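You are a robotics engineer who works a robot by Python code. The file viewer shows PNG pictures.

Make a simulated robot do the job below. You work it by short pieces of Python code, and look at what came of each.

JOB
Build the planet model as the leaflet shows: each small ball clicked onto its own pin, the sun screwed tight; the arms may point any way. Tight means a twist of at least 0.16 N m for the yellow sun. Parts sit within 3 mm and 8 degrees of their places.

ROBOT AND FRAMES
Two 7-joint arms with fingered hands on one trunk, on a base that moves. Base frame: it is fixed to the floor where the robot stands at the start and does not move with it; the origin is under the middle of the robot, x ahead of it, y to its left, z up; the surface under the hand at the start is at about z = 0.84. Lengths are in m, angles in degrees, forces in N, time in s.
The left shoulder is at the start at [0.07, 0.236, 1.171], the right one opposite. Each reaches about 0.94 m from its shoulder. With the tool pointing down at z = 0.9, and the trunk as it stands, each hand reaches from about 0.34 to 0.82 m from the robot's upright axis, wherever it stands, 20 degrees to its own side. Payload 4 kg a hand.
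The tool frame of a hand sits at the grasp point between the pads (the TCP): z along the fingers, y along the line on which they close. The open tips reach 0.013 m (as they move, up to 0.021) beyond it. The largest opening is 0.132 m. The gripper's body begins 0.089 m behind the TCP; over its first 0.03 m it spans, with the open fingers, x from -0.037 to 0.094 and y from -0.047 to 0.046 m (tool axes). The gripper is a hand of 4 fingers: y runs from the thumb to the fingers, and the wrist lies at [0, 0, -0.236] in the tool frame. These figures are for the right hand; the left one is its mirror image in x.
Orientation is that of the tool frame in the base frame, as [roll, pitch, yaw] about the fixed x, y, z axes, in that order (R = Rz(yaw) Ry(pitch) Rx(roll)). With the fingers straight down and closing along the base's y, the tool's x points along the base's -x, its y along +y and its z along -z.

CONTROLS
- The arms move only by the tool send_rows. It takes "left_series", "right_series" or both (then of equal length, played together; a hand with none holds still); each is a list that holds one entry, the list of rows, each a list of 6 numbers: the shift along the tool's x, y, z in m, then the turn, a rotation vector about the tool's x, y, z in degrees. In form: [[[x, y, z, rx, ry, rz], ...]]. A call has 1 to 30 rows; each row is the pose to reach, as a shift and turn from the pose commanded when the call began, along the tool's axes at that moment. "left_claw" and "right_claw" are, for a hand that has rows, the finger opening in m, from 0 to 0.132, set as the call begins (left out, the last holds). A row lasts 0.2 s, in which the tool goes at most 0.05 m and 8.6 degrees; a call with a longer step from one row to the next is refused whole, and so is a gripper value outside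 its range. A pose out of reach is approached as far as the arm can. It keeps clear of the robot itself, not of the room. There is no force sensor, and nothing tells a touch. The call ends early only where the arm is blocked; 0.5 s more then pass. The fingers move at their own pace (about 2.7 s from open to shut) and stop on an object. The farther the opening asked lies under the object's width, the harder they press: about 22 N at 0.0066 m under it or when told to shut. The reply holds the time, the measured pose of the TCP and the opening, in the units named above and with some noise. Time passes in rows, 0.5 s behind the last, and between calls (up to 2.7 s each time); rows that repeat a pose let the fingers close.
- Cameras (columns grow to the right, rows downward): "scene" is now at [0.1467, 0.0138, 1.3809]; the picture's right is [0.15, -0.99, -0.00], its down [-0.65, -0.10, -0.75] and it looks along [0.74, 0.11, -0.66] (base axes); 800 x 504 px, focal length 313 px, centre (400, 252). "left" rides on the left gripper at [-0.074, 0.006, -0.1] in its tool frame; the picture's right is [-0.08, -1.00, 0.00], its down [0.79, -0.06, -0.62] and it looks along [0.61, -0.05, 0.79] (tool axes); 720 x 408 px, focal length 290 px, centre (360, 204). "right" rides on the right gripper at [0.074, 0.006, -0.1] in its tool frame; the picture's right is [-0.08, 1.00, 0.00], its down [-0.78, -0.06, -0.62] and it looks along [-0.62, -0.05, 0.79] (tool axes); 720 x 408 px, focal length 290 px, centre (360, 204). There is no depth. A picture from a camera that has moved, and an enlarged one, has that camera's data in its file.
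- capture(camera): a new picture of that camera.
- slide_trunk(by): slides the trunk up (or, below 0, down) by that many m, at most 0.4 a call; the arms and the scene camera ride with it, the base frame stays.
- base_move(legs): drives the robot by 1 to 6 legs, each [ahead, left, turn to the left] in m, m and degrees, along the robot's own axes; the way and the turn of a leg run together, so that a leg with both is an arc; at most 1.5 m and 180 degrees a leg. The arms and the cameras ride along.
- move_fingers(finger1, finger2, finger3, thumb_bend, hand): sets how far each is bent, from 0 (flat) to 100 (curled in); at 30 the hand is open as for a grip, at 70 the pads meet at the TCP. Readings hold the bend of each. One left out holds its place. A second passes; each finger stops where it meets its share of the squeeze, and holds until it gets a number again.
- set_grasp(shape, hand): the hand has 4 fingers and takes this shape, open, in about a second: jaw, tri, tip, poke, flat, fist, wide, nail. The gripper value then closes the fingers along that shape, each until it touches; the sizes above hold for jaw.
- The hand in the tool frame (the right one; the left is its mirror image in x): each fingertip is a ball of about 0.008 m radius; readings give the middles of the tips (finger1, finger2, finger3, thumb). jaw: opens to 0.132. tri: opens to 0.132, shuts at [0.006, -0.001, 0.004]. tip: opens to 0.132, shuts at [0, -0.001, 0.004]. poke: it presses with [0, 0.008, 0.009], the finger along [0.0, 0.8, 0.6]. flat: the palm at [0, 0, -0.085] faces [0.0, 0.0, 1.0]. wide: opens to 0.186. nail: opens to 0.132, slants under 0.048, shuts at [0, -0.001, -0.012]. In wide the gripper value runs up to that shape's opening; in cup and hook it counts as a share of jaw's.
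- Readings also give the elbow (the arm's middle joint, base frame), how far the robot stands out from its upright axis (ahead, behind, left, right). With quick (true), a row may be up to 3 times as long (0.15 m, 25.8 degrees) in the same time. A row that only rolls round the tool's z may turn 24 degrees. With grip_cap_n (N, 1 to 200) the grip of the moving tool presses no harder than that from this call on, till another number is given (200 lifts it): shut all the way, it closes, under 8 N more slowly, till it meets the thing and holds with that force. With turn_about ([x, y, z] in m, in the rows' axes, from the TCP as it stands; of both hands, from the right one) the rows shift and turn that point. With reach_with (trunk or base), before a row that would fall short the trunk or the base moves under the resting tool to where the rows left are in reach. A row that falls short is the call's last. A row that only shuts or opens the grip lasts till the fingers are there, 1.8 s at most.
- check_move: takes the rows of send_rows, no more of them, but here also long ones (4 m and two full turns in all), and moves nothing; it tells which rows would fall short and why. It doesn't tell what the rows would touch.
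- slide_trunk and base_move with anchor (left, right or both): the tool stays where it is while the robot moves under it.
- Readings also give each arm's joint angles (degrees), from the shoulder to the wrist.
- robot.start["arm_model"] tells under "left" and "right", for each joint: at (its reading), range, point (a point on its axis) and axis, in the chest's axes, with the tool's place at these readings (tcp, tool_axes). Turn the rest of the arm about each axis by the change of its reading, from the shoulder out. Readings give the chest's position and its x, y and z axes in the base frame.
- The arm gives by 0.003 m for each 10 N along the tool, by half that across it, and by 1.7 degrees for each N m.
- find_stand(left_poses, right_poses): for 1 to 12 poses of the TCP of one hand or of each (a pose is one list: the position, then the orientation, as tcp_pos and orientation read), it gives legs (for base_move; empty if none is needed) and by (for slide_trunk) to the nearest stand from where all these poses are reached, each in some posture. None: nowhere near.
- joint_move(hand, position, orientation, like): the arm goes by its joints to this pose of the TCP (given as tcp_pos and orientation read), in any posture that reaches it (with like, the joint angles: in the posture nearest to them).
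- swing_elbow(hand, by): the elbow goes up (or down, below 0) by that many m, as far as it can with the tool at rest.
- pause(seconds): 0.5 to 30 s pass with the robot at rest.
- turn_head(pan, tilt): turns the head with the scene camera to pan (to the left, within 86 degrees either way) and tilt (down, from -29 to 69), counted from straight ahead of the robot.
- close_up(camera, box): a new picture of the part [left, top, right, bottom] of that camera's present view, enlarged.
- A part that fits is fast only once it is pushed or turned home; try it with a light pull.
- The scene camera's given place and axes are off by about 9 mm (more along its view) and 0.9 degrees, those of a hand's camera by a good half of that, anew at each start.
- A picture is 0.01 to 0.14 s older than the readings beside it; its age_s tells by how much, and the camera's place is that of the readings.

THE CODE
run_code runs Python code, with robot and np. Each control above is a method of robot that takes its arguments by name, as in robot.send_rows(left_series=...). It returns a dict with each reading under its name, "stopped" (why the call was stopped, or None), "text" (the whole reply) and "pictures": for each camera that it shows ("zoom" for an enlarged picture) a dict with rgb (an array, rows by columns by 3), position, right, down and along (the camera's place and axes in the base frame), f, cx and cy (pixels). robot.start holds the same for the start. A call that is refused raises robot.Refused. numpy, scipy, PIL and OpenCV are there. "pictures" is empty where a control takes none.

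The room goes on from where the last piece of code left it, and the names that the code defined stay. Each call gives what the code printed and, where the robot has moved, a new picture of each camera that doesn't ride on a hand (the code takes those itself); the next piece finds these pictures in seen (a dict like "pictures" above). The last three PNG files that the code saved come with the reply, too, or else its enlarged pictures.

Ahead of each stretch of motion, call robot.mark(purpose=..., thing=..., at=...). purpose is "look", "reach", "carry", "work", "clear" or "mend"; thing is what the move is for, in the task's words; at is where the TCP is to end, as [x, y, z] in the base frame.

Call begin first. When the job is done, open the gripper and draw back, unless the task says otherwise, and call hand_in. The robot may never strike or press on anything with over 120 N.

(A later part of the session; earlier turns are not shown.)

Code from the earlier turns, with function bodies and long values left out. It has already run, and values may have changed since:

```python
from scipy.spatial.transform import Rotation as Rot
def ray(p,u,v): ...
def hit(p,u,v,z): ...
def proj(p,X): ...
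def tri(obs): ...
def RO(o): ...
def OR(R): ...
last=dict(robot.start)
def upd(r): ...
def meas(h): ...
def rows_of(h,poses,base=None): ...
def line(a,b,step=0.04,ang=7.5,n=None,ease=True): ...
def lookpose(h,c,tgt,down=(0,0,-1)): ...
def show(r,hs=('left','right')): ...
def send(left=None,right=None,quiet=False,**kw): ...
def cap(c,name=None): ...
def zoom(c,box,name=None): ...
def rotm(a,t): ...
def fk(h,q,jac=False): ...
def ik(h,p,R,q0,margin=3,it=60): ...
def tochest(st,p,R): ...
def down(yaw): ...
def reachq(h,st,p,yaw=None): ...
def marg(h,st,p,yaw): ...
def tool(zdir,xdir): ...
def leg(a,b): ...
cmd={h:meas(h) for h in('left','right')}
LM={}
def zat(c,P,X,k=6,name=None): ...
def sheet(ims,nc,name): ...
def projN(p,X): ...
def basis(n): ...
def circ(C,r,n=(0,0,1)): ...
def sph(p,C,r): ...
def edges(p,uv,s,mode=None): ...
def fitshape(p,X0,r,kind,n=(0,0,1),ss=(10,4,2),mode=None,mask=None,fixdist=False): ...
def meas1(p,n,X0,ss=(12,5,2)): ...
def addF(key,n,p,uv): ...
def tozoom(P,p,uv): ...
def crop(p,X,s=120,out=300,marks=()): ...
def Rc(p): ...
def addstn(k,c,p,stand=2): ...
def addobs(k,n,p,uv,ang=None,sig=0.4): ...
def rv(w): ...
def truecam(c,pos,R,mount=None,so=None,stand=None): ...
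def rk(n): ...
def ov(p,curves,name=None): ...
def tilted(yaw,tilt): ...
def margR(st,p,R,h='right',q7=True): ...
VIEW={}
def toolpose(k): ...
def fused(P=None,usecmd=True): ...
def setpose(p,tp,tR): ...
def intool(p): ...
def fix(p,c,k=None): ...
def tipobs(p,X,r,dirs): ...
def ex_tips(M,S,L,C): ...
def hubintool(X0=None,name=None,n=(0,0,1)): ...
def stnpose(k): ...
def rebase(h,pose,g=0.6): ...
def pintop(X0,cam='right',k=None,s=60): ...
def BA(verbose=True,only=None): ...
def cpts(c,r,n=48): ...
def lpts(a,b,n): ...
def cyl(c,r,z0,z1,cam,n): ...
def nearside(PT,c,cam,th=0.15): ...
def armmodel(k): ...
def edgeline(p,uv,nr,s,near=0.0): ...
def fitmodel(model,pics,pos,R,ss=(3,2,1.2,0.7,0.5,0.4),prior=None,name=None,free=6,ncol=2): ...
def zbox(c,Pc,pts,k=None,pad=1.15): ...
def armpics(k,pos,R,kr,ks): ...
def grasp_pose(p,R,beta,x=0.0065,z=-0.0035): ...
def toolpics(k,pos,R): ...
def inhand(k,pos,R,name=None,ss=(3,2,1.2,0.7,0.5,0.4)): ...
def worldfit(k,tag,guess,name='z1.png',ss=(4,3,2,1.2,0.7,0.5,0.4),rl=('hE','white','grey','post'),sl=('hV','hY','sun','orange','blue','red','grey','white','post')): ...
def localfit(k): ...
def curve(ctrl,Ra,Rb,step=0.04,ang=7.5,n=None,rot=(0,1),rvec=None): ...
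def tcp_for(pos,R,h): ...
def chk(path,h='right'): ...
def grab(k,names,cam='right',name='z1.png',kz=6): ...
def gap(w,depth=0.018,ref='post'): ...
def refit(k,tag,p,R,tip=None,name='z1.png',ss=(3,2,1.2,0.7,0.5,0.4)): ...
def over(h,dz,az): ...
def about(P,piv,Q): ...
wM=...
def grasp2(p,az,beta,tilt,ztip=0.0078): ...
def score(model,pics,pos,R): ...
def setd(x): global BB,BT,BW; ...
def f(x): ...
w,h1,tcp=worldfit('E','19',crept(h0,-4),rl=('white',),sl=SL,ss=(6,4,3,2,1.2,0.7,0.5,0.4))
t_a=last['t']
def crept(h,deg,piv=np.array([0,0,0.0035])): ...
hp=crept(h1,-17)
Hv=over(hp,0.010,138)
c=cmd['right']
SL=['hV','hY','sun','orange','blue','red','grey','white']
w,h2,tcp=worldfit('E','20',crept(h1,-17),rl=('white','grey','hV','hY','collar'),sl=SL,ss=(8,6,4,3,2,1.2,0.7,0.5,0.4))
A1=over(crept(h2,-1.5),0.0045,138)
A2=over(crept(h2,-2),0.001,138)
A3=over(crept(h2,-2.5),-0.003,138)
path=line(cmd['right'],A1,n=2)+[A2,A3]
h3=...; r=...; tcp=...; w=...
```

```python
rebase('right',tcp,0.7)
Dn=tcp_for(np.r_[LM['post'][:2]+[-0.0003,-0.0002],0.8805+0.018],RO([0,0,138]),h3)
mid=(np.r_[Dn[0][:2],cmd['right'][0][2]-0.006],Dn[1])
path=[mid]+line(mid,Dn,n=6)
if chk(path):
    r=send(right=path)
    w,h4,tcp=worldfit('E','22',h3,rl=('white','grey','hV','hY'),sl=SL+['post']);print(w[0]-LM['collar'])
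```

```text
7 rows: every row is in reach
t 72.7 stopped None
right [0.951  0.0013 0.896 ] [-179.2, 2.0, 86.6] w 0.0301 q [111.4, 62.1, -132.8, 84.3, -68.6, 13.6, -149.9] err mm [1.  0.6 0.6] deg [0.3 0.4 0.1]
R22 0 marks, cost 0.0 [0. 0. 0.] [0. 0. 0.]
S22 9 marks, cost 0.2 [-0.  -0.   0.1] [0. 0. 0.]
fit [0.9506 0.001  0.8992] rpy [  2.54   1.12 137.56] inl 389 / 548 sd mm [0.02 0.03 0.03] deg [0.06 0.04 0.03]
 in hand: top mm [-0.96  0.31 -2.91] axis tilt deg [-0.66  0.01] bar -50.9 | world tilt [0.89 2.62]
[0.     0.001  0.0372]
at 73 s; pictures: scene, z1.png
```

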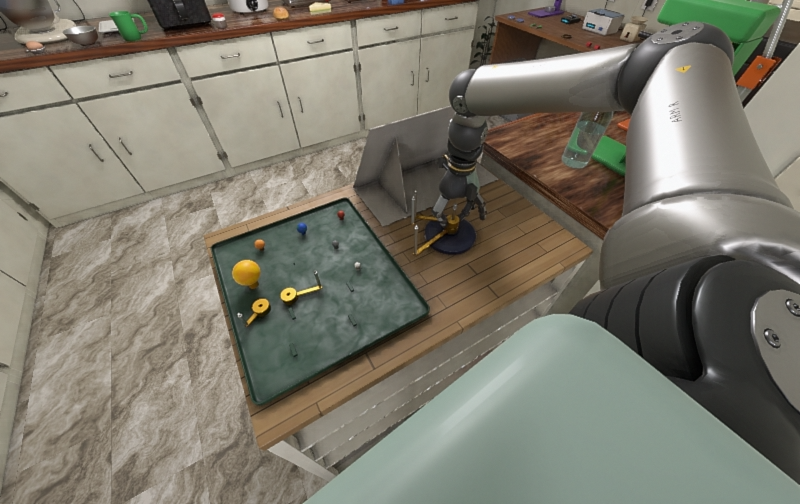

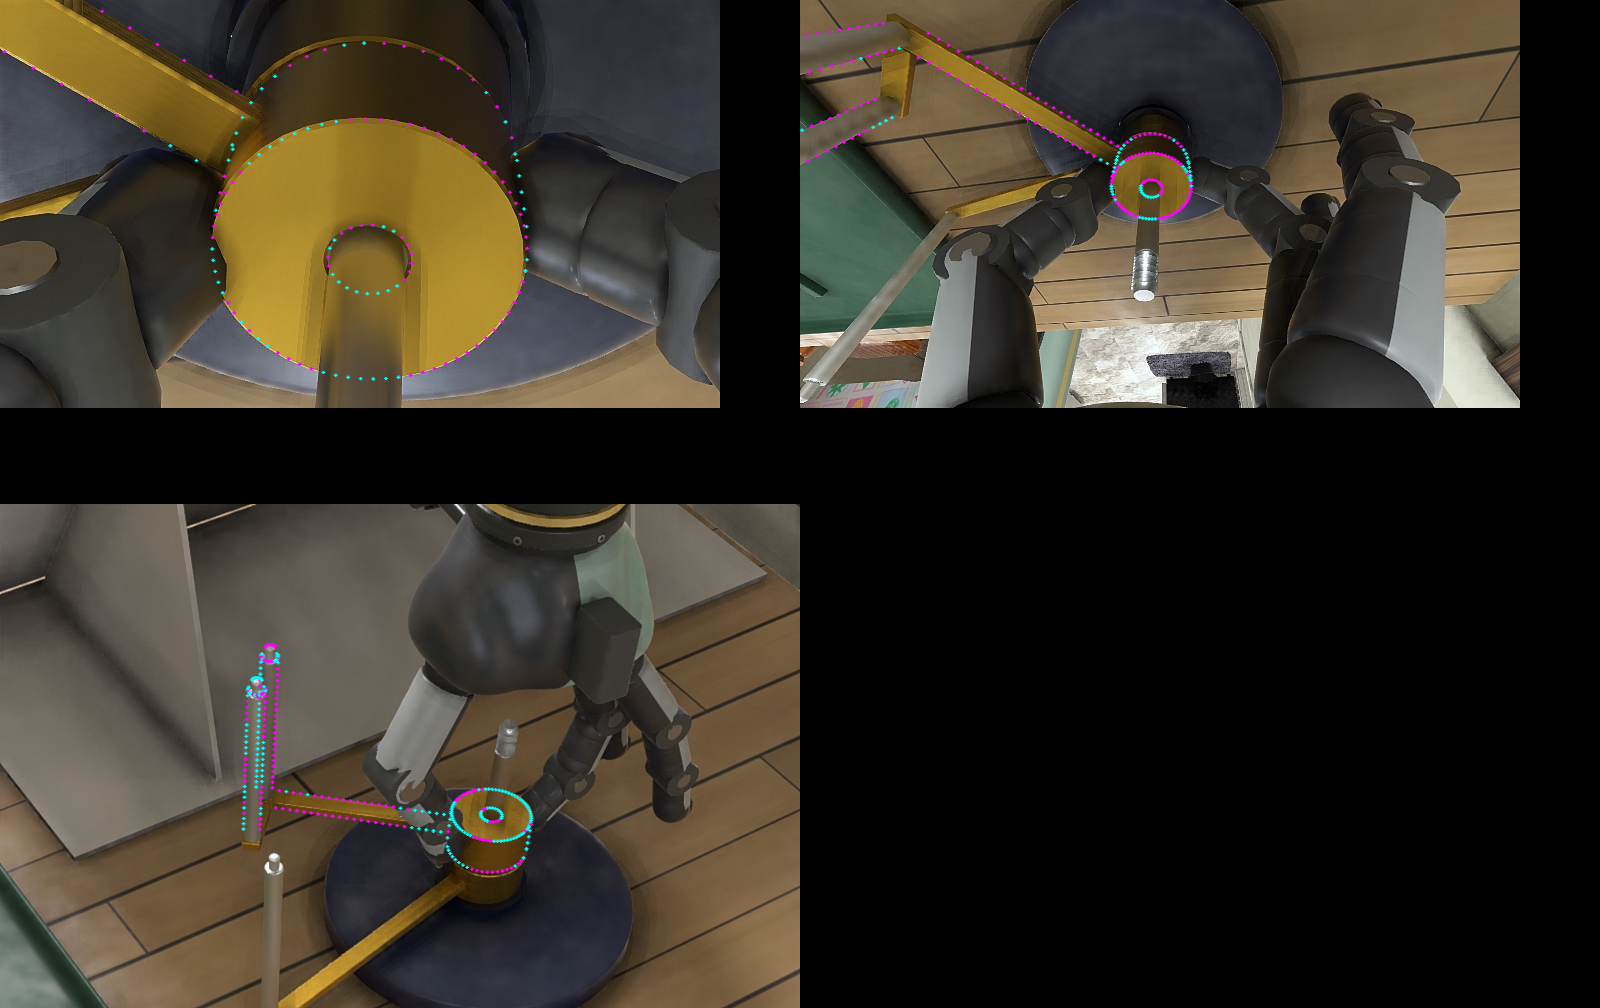

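```python
rebase('right',tcp,0.6)
S22=fix(VIEW['S22']['full'],'scene','S22');print('blocks',hit(S22,294,314,0.85),hit(S22,294,351,0.85))
G=grasp2(LM['hV'],-9,-25,0,ztip=0.006);print(G[0],OR(G[1]))
c=cmd['right'];top=(np.r_[c[0][:2],0.985],c[1])
robot.mark(purpose='clear',thing='twin-pin arm',at=list(map(float,top[0])))
def chain(*segs): return [p for s in segs for p in s]
def poly(pts,Ra,Rb,step=0.04,ang=7.5,rot=(0,1),rad=0.04,n=None,rvec=None,ta=0.15):
    """polyline with rounded corners, eased at both ends"""
    P=[np.array(p,float) for p in pts];B=[P[0]]
    for a,b,d in zip(P,P[1:],P[2:]):
        la,lb=np.linalg.norm(b-a),np.linalg.norm(d-b);ra=min(rad,la/2 if a is not P[0] else la*.9);rb=min(rad,lb/2 if d is not P[-1] else lb*.9)
        s,e=b+(a-b)/la*ra,b+(d-b)/lb*rb
        B+=[(1-u)**2*s+2*u*(1-u)*b+u*u*e for u in np.linspace(0,1,20)]
    B=np.array(B+[P[-1]]);s=np.r_[0,np.cumsum(np.linalg.norm(np.diff(B,axis=0),axis=1)+1e-9)]
    if rvec is None: rvv=(Ra.inv()*Rb).as_rotvec();th=np.degrees(np.linalg.norm(rvv))
    else: e=((Rot.from_euler('z',rvec,degrees=True)*Ra).inv()*Rb).as_rotvec();th=np.hypot(rvec,np.degrees(np.linalg.norm(e)))
    v=1/(1-ta);n=n or max(3,int(np.ceil(v*max(s[-1]/step,th/ang/(rot[1]-rot[0])))));t=np.arange(1,n+1)/n
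    t=np.where(t<ta,v*t*t/(2*ta),np.where(t>1-ta,1-v*(1-t)**2/(2*ta),v*(t-ta/2)));out=[]
    for x in t:
        p=np.array([np.interp(x*s[-1],s,B[:,j]) for j in range(3)]);y=np.clip((x-rot[0])/(rot[1]-rot[0]),0,1)
        out.append((p,Ra*Rot.from_rotvec(rvv*y) if rvec is None else Rot.from_euler('z',rvec*y,degrees=True)*Ra*Rot.from_rotvec(e*y)))
    return out
path=poly([c[0],np.r_[c[0][:2],1.012],[0.76,0.0,1.012],G[0]+[0,0,0.09],G[0]],c[1],G[1],rot=(0.17,0.85),step=0.042)
if chk(path):
    r=send(right=[c],right_claw=0.052,quiet=True)
    robot.mark(purpose='reach',thing='middle arm',at=list(map(float,G[0])))
    r=send(right=path)
    hg=(G[1].inv().apply(LM['hV']-G[0]),G[1].inv()*RO([0,0,-9]));print(hg[0])
    w,h0,tcp=worldfit('V','23',hg,rl=('hV','hY'),sl=['hY','sun','orange','blue','red','grey','white','post']);cap('right','r.png')
```

```text
blocks [ 0.5153 -0.0333  0.85  ] [ 0.4903 -0.1137  0.85  ]
[0.5202 0.0116 0.8621] [180.   0.  16.]
18 rows: every row is in reach
t 79.0 stopped None
right [0.5186 0.0132 0.8615] [-180.0, -0.1, 15.9] w 0.052 q [96.8, 13.5, -118.2, 82.6, -64.3, 9.6, -30.2] err mm [-1.6  1.6 -0.6] deg [ 0.  -0.1 -0.1]
[ 0.      0.     -0.0015]
R23 2 marks, cost 2.3 [ 0.7 -0.6 -0.4] [ 0.   -0.    0.01]
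S23 7 marks, cost 0.5 [-0.  -0.1  0.1] [0. 0. 0.]
fit [0.5194 0.0115 0.8632] rpy [-0.01 -0.39 -9.22] inl 208 / 286 sd mm [0.02 0.02 0.03] deg [0.03 0.02 0.03]
 in hand: top mm [-1.21  1.98 -2.24] axis tilt deg [0.29 0.16] bar 25.2 | world tilt [-0.38  0.07]
at 79 s; pictures: scene, z1.png, r.png
```

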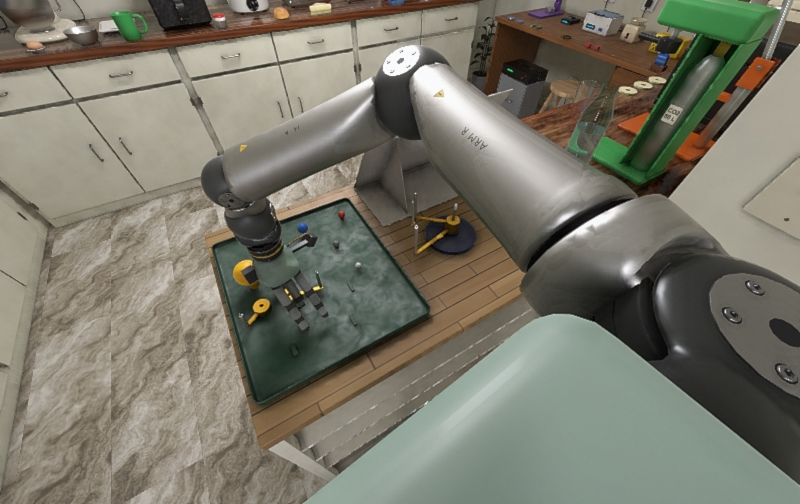

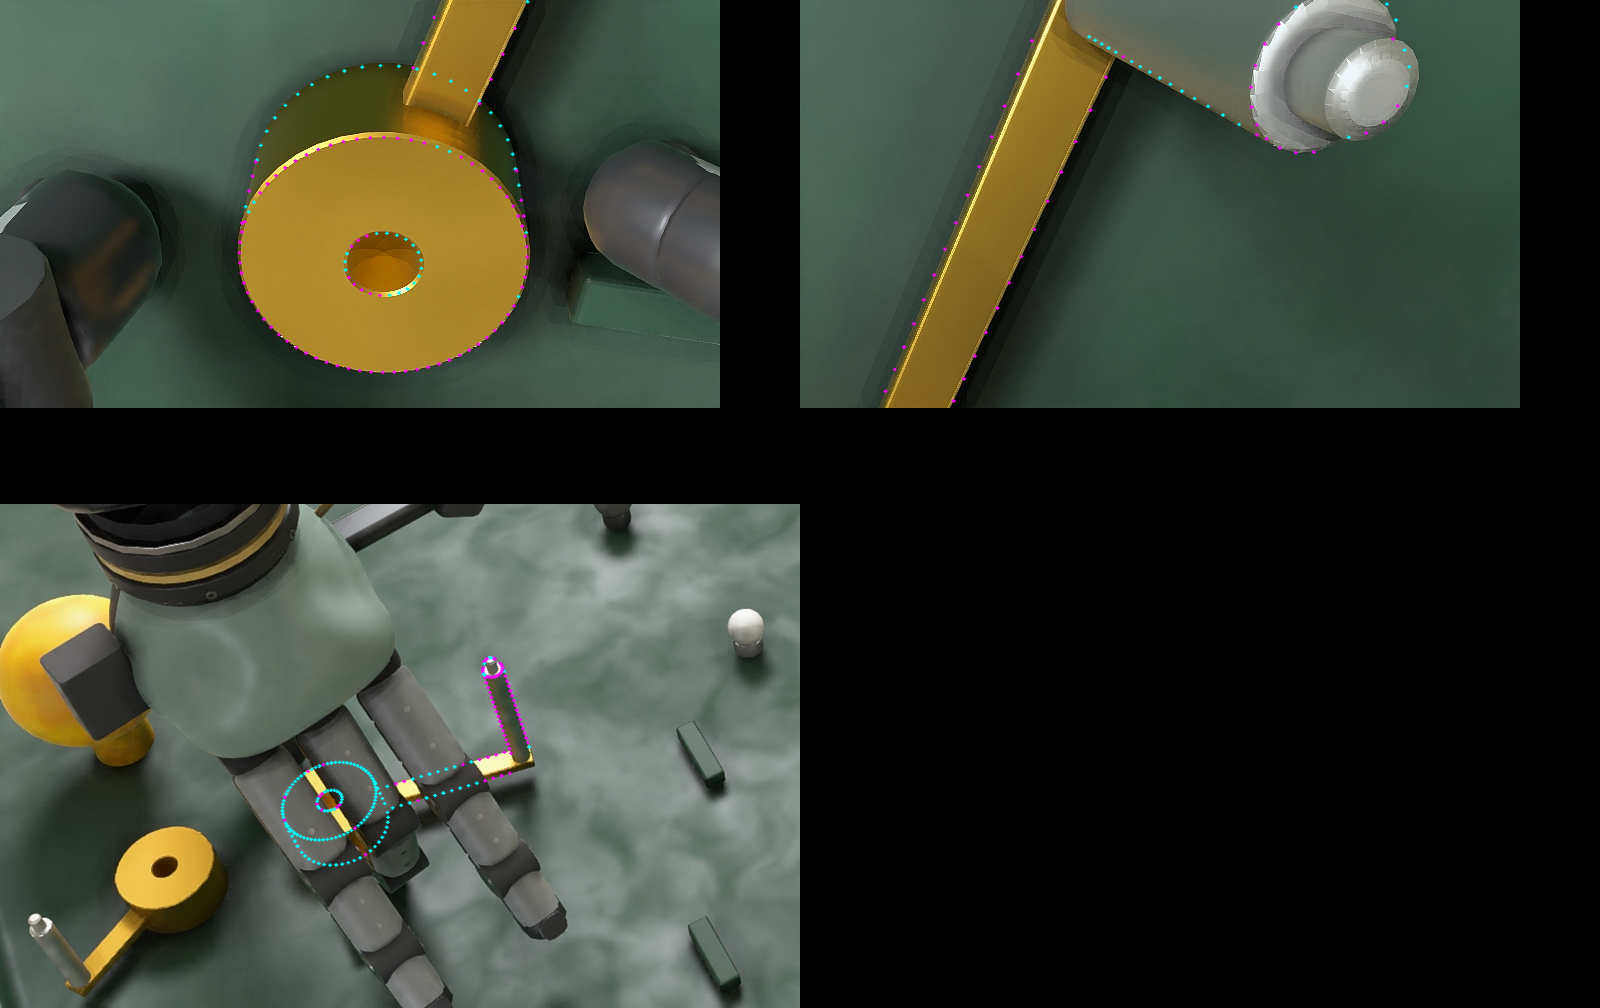

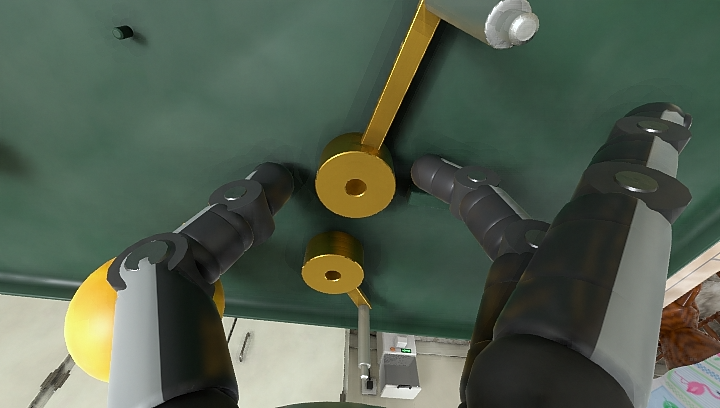

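```python
rebase('right',tcp,0.6);c=cmd['right']
r=send(right=[c],right_claw=0.0);print(r['right_fingertips'],r['right_bend'])
hp=(np.array([-0.0012,0.0,-0.0028]),h0[1])
Hv=over(hp,0.007,10);print(Hv[0],OR(Hv[1]))
robot.mark(purpose='carry',thing='middle arm',at=[0.95,0.0,0.913])
path=poly([c[0],c[0]+[0,0,0.07],[0.72,0.0,1.008],np.r_[Hv[0][:2],1.008],Hv[0]],c[1],Hv[1],rot=(0.1,0.9),rad=0.05)
SL=['hY','sun','orange','blue','red','grey','white']
if chk(path):
    r=send(right=path)
    w,h2,tcp=worldfit('V','24',hp,rl=('white','grey','hY','red'),sl=SL,ss=(6,4,3,2,1.2,0.7,0.5,0.4));gap(w)
    pz=fix(zat('scene',fix(VIEW['S24']['full'],'scene','S24'),LM['post']+[-0.01,0.0,0.0],6,'z2.png'),'scene','S24');cap('right','r.png')
```

```text
t 80.9 stopped None
right [0.5186 0.0132 0.8612] [-180.0, -0.1, 15.9] w 0.0292 q [96.8, 13.5, -118.2, 82.6, -64.3, 9.6, -30.2] err mm [-1.4  0.3 -0.2] deg [ 0.  -0.1 -0.1]
[[0.023, 0.0909, -0.0027], [0.0007, 0.0223, 0.0048], [-0.0228, 0.0878, 0.0001], [0.0001, -0.0235, 0.0035]] [12.0, 62.0, 15.0, 61.0]
[0.9515 0.0007 0.9723] [-179.8376    0.2888   35.2094]
16 rows: every row is in reach
t 85.4 stopped None
right [ 0.9498 -0.0009  0.9719] [-179.9, 0.2, 35.4] w 0.0291 q [123.9, 63.9, -135.2, 89.2, -75.8, 14.4, -97.8] err mm [-1.7 -1.6 -0.4] deg [ 0.  -0.1  0.2]
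R24 1 marks, cost 0.3 [-0.1 -0.2 -0. ] [-0.01  0.01  0.04]
S24 7 marks, cost 0.5 [-0.  -0.1  0. ] [ 0.    0.02 -0.  ]
fit [ 0.9509 -0.0004  0.9751] rpy [-0.38  6.2  12.02] inl 225 / 294 sd mm [0.02 0.02 0.03] deg [0.09 0.07 0.04]
 in hand: top mm [ 0.63  0.89 -3.39] axis tilt deg [-5.64 -2.06] bar 23.4 | world tilt [5.97 1.66]
bottom minus post tip mm [-1.49 -0.91  7.06]
at 85 s; pictures: scene, z1.png, z2.png, r.png
```

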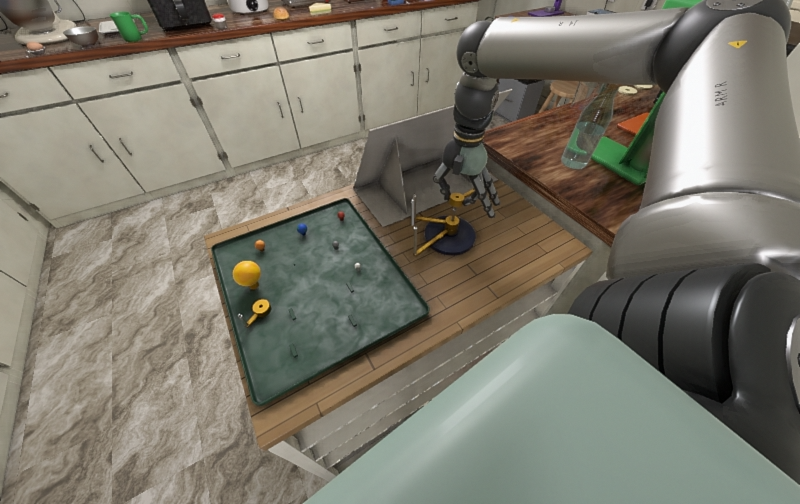

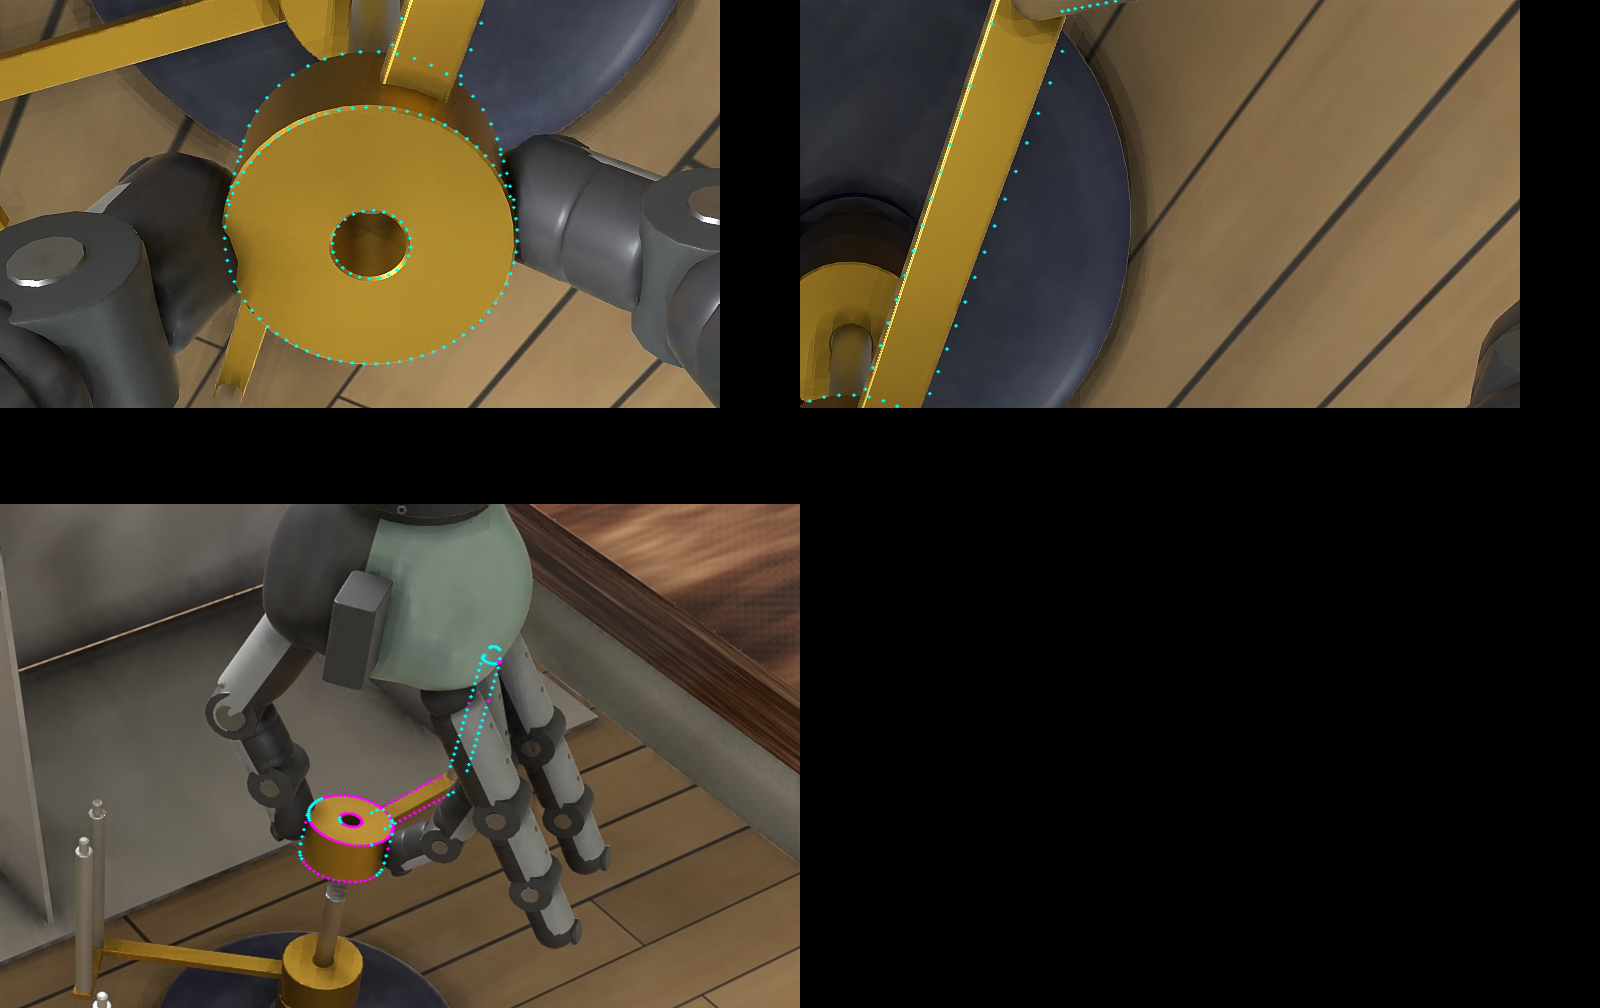

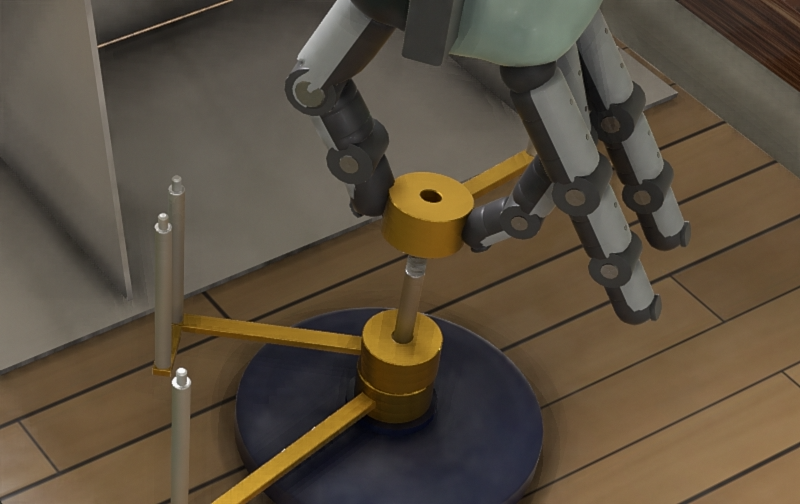

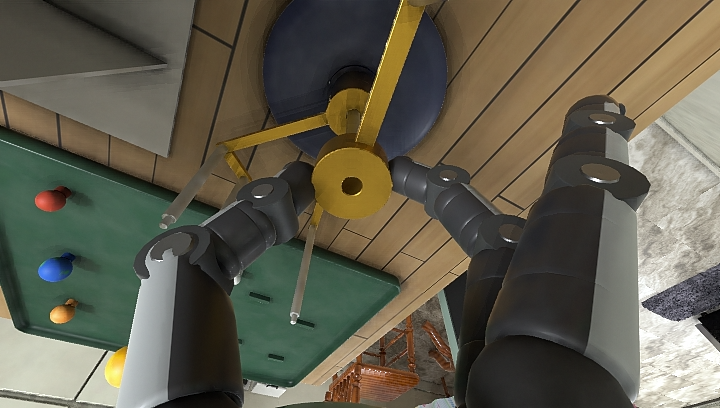

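```python
grab('R24',['red','blue','orange','grey'],name='z2.png');localfit('R24')
w,h2,tcp=refit('V','24',*w,ss=(2,2,1.2,1.2,0.7,0.5,0.4));gap(w)
print('cmd vs seen',(tcp[0]-cmd['right'][0])*1e3,(tcp[1]*cmd['right'][1].inv()).as_rotvec(degrees=True))
```

```text
R24 3 marks, cost 0.6 [ 0.  -0.1 -0. ] [-0.01  0.02  0.07]
fit [ 0.951  -0.0004  0.975 ] rpy [-0.48  6.2  12.  ] inl 222 / 288 sd mm [0.02 0.02 0.03] deg [0.1  0.08 0.04]
 in hand: top mm [ 0.62  0.88 -3.38] axis tilt deg [-5.67 -1.97] bar 23.4 | world tilt [5.95 1.76]
bottom minus post tip mm [-1.37 -0.9   7.04]
cmd vs seen [-1.4956 -0.69   -0.6352] [-0.0383 -0.1388  0.2195]
at 85 s; pictures: z2.png, z1.png
```

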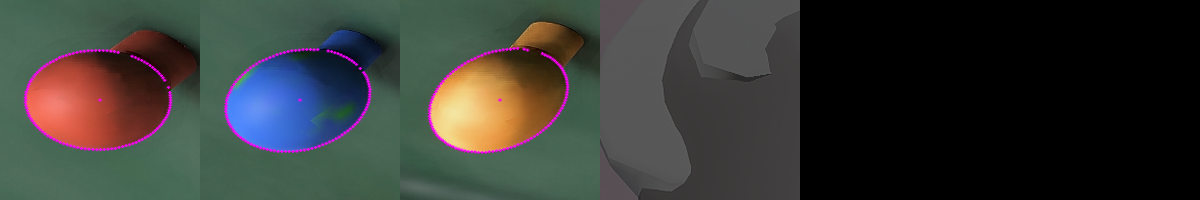

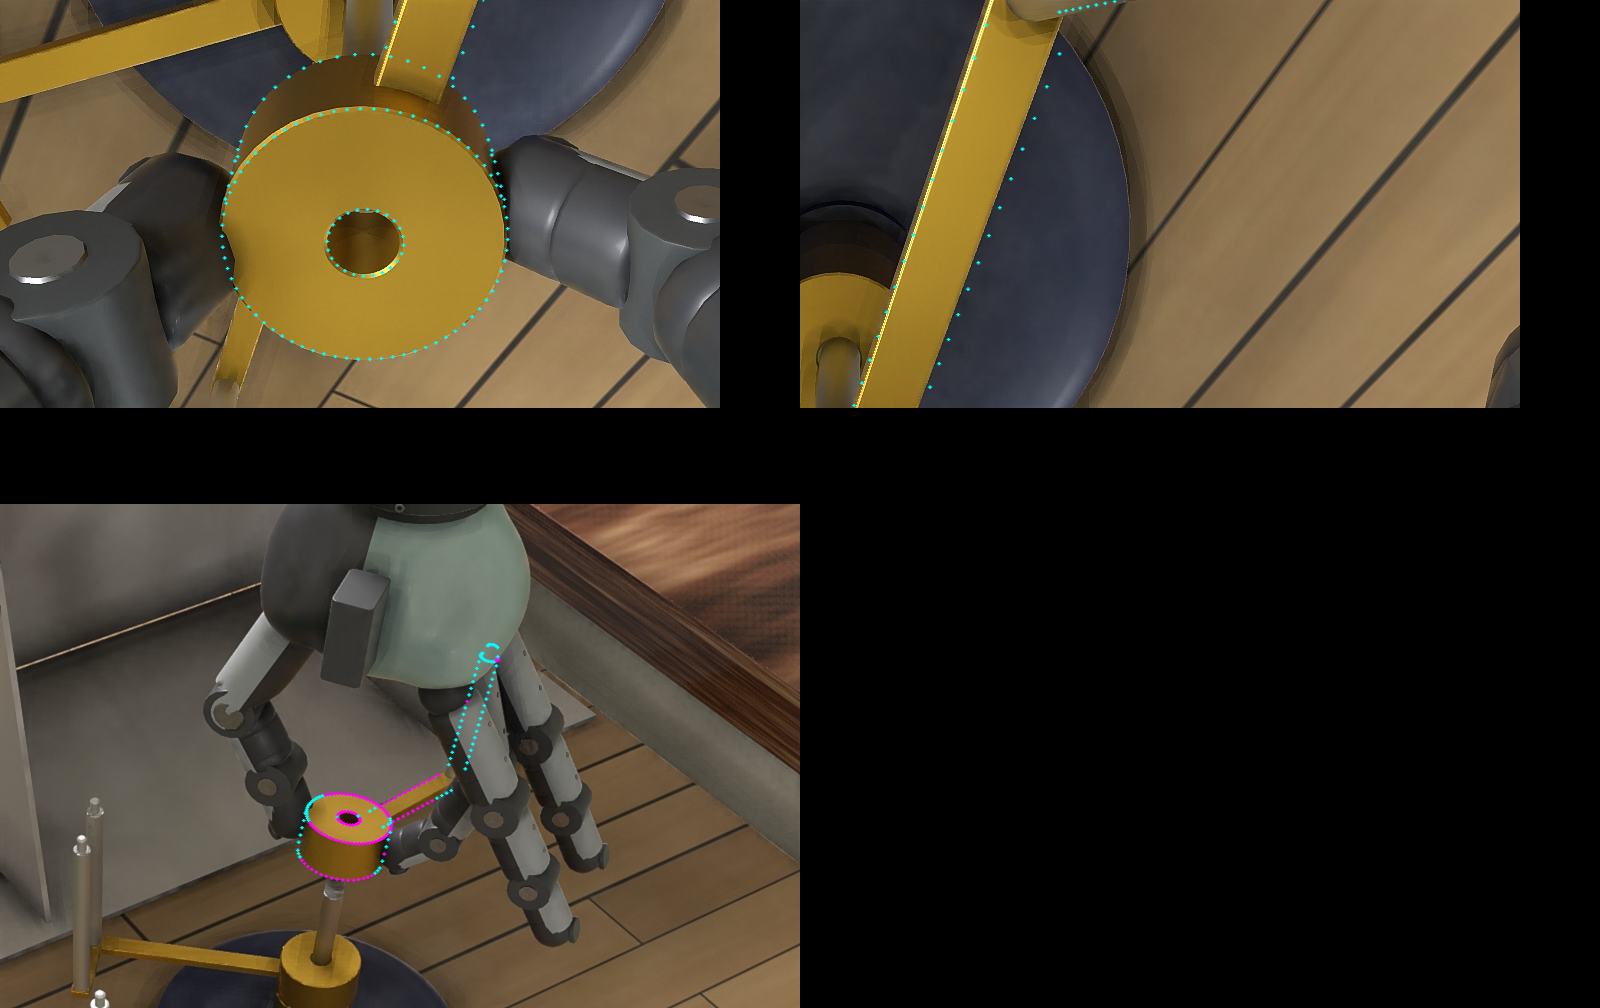

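```python
rebase('right',tcp,0.8)
hp=crept(h2,-0.7)
path=line(cmd['right'],over(hp,0.003,12),n=2)+[over(hp,0.0,12),over(hp,-0.004,12)]
if chk(path):
    r=send(right=path)
    w,h3,tcp=worldfit('V','25',hp,rl=('red','blue','orange'),sl=SL,ss=(4,3,2,1.2,0.7,0.5,0.4));gap(w)
```

```text
4 rows: every row is in reach
t 86.8 stopped None
right [ 0.95   -0.0012  0.96  ] [178.2, -6.6, 35.6] w 0.0291 q [123.1, 63.3, -135.6, 94.4, -75.2, 6.3, -92.3] err mm [ 0.2 -1.6 -0.6] deg [ 0.3 -0.1  0.1]
R25 3 marks, cost 0.6 [ 0.2 -0.1 -0.2] [-0.03 -0.    0.01]
S25 7 marks, cost 0.5 [-0.  -0.1  0. ] [ 0.01  0.02 -0.01]
fit [ 0.9504 -0.0002  0.9638] rpy [-0.   -1.03 12.51] inl 233 / 288 sd mm [0.02 0.02 0.03] deg [0.11 0.09 0.04]
 in hand: top mm [ 0.88  0.72 -3.58] axis tilt deg [-5.63 -1.5 ] bar 23.0 | world tilt [-1.   -0.22]
bottom minus post tip mm [ 0.2  -0.12 -4.26]
at 87 s; pictures: scene, z1.png
```

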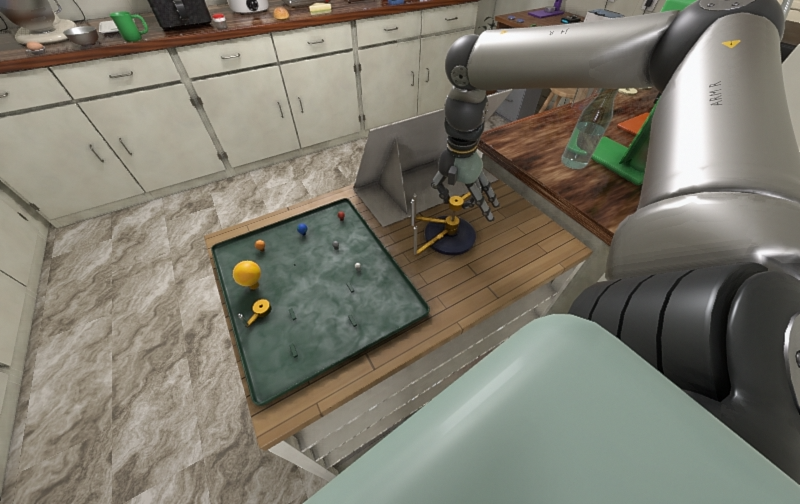

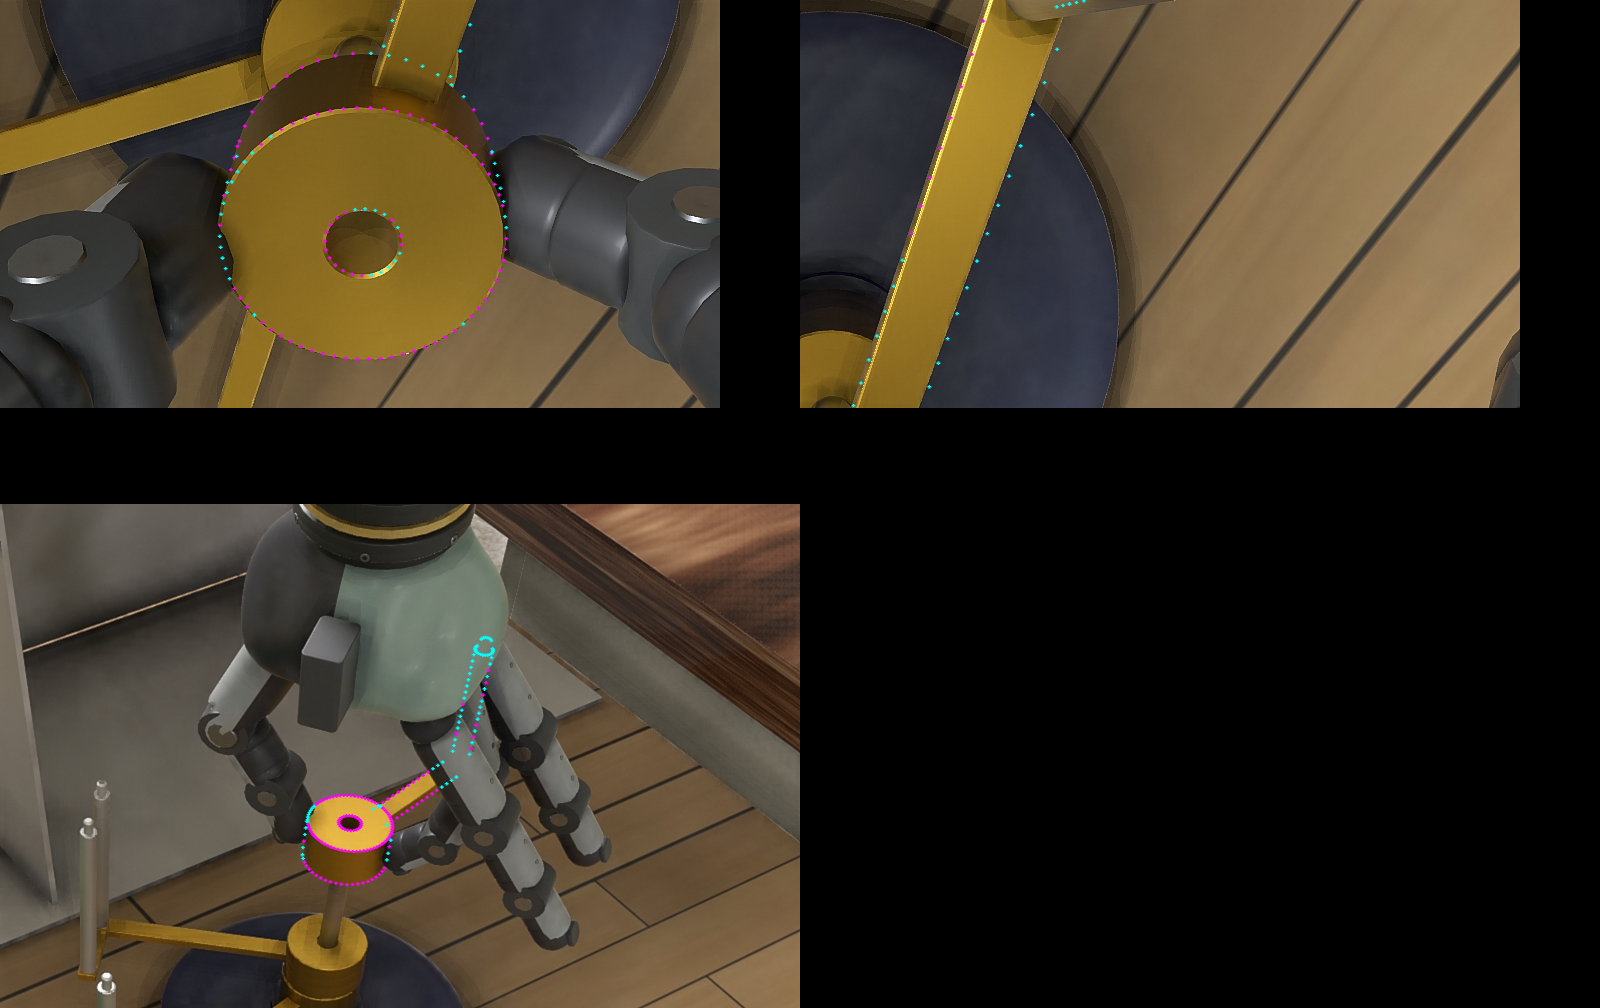

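```python
rebase('right',tcp,0.7)
Dn=tcp_for(np.r_[LM['post'][:2],0.9168],RO([0,0,12.5]),h3)
mid=(np.r_[Dn[0][:2],cmd['right'][0][2]-0.005],Dn[1])
r=send(right=[mid]+line(mid,Dn,n=5))
w,h4,tcp=worldfit('V','26',h3,rl=('red','blue','orange'),sl=SL+['post']);print(w[0]-LM['collar'])
```

```text
t 88.5 stopped None
right [ 0.9494 -0.0005  0.9138] [178.8, -5.4, 35.3] w 0.0289 q [115.3, 64.2, -132.7, 92.3, -70.7, 4.3, -93.4] err mm [-0.3 -0.7  0.7] deg [ 0.1  0.4 -0.2]
R26 0 marks, cost 0.0 [0. 0. 0.] [0. 0. 0.]
S26 8 marks, cost 0.2 [-0. -0.  0.] [0.   0.01 0.01]
fit [0.9509 0.0005 0.917 ] rpy [ 0.46  1.   13.19] inl 209 / 279 sd mm [0.02 0.02 0.04] deg [0.13 0.1  0.03]
 in hand: top mm [ 0.69  0.55 -3.58] axis tilt deg [-6.18 -2.03] bar 22.2 | world tilt [ 1.08 -0.22]
[0.0004 0.0006 0.0551]
at 88 s; pictures: scene, z1.png
```

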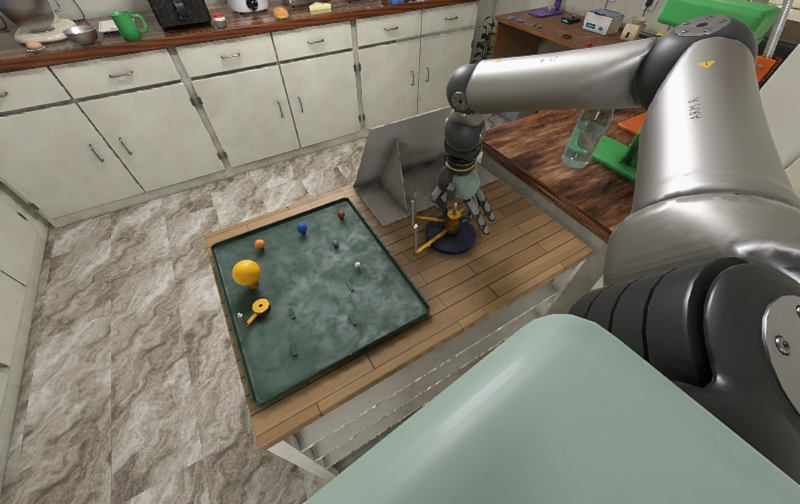

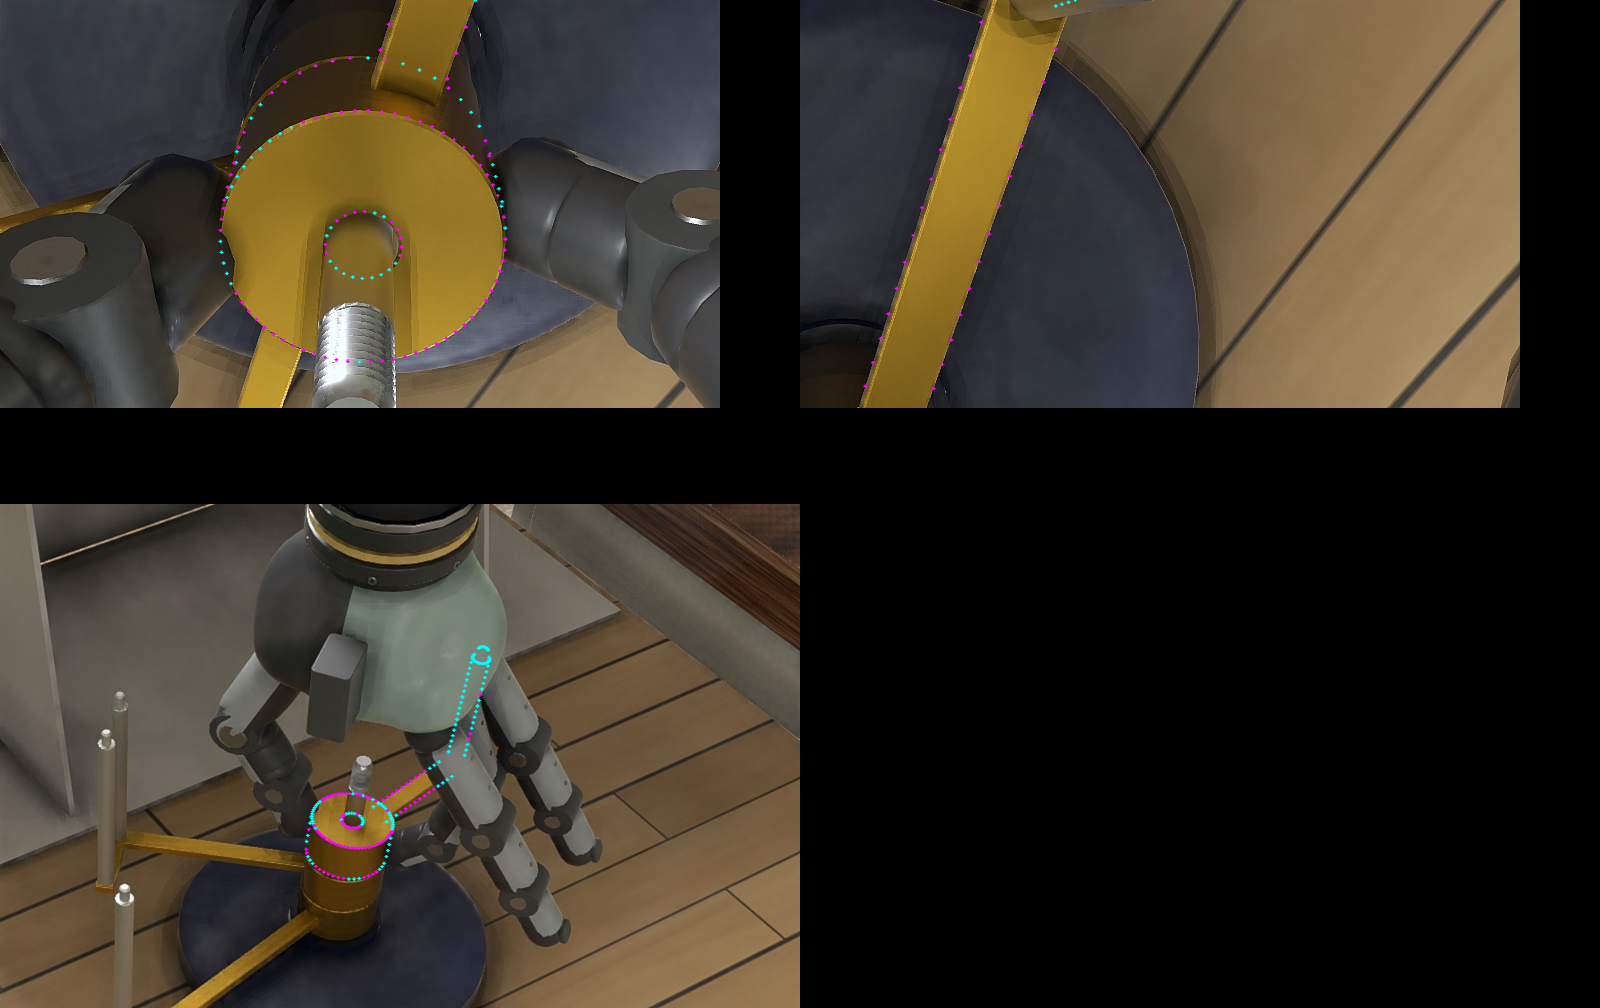

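```python
rebase('right',tcp,0.6)
G=grasp2(LM['hY'],214.3,134,0,ztip=0.006);print(G[0],OR(G[1]))
c=cmd['right']
robot.mark(purpose='clear',thing='middle arm',at=list(map(float,np.r_[c[0][:2],1.0])))
path=poly([c[0],np.r_[c[0][:2],1.014],[0.74,0.0,1.014],G[0]+[0,0,0.10],G[0]],c[1],G[1],rot=(0.17,0.85),step=0.044)
if chk(path):
    r=send(right=[c],right_claw=0.050,quiet=True)
    robot.mark(purpose='reach',thing='short arm',at=list(map(float,G[0])))
    r=send(right=path)
    hg=(G[1].inv().apply(LM['hY']-G[0]),G[1].inv()*RO([0,0,214.3]));print(hg[0])
    w,h0,tcp=worldfit('Y','27',hg,rl=('hY',),sl=['orange','blue','red','grey','white','post']);cap('right','r.png')
```

```text
[0.4599 0.0125 0.8621] [-180.     0.    80.3]
18 rows: every row is in reach
t 94.8 stopped None
right [0.4603 0.0112 0.8629] [180.0, -0.1, 80.2] w 0.0503 q [97.8, 3.7, -121.3, 75.7, -61.6, 14.7, -90.4] err mm [ 0.4 -1.3  0.8] deg [ 0.1 -0.  -0.1]
[ 0.      0.     -0.0015]
R27 1 marks, cost 5.4 [ 1.   1.4 -0.7] [-0. -0. -0.]
S27 5 marks, cost 0.5 [-0.  -0.1  0. ] [ 0.01  0.01 -0.  ]
fit [0.4598 0.0124 0.8637] rpy [  -0.33    0.52 -145.78] inl 337 / 390 sd mm [0.02 0.02 0.03] deg [0.06 0.06 0.04]
 in hand: top mm [-1.45 -1.11 -1.27] axis tilt deg [0.6  0.14] bar -134.0 | world tilt [-0.25 -0.57]
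at 95 s; pictures: scene, z1.png, r.png
```

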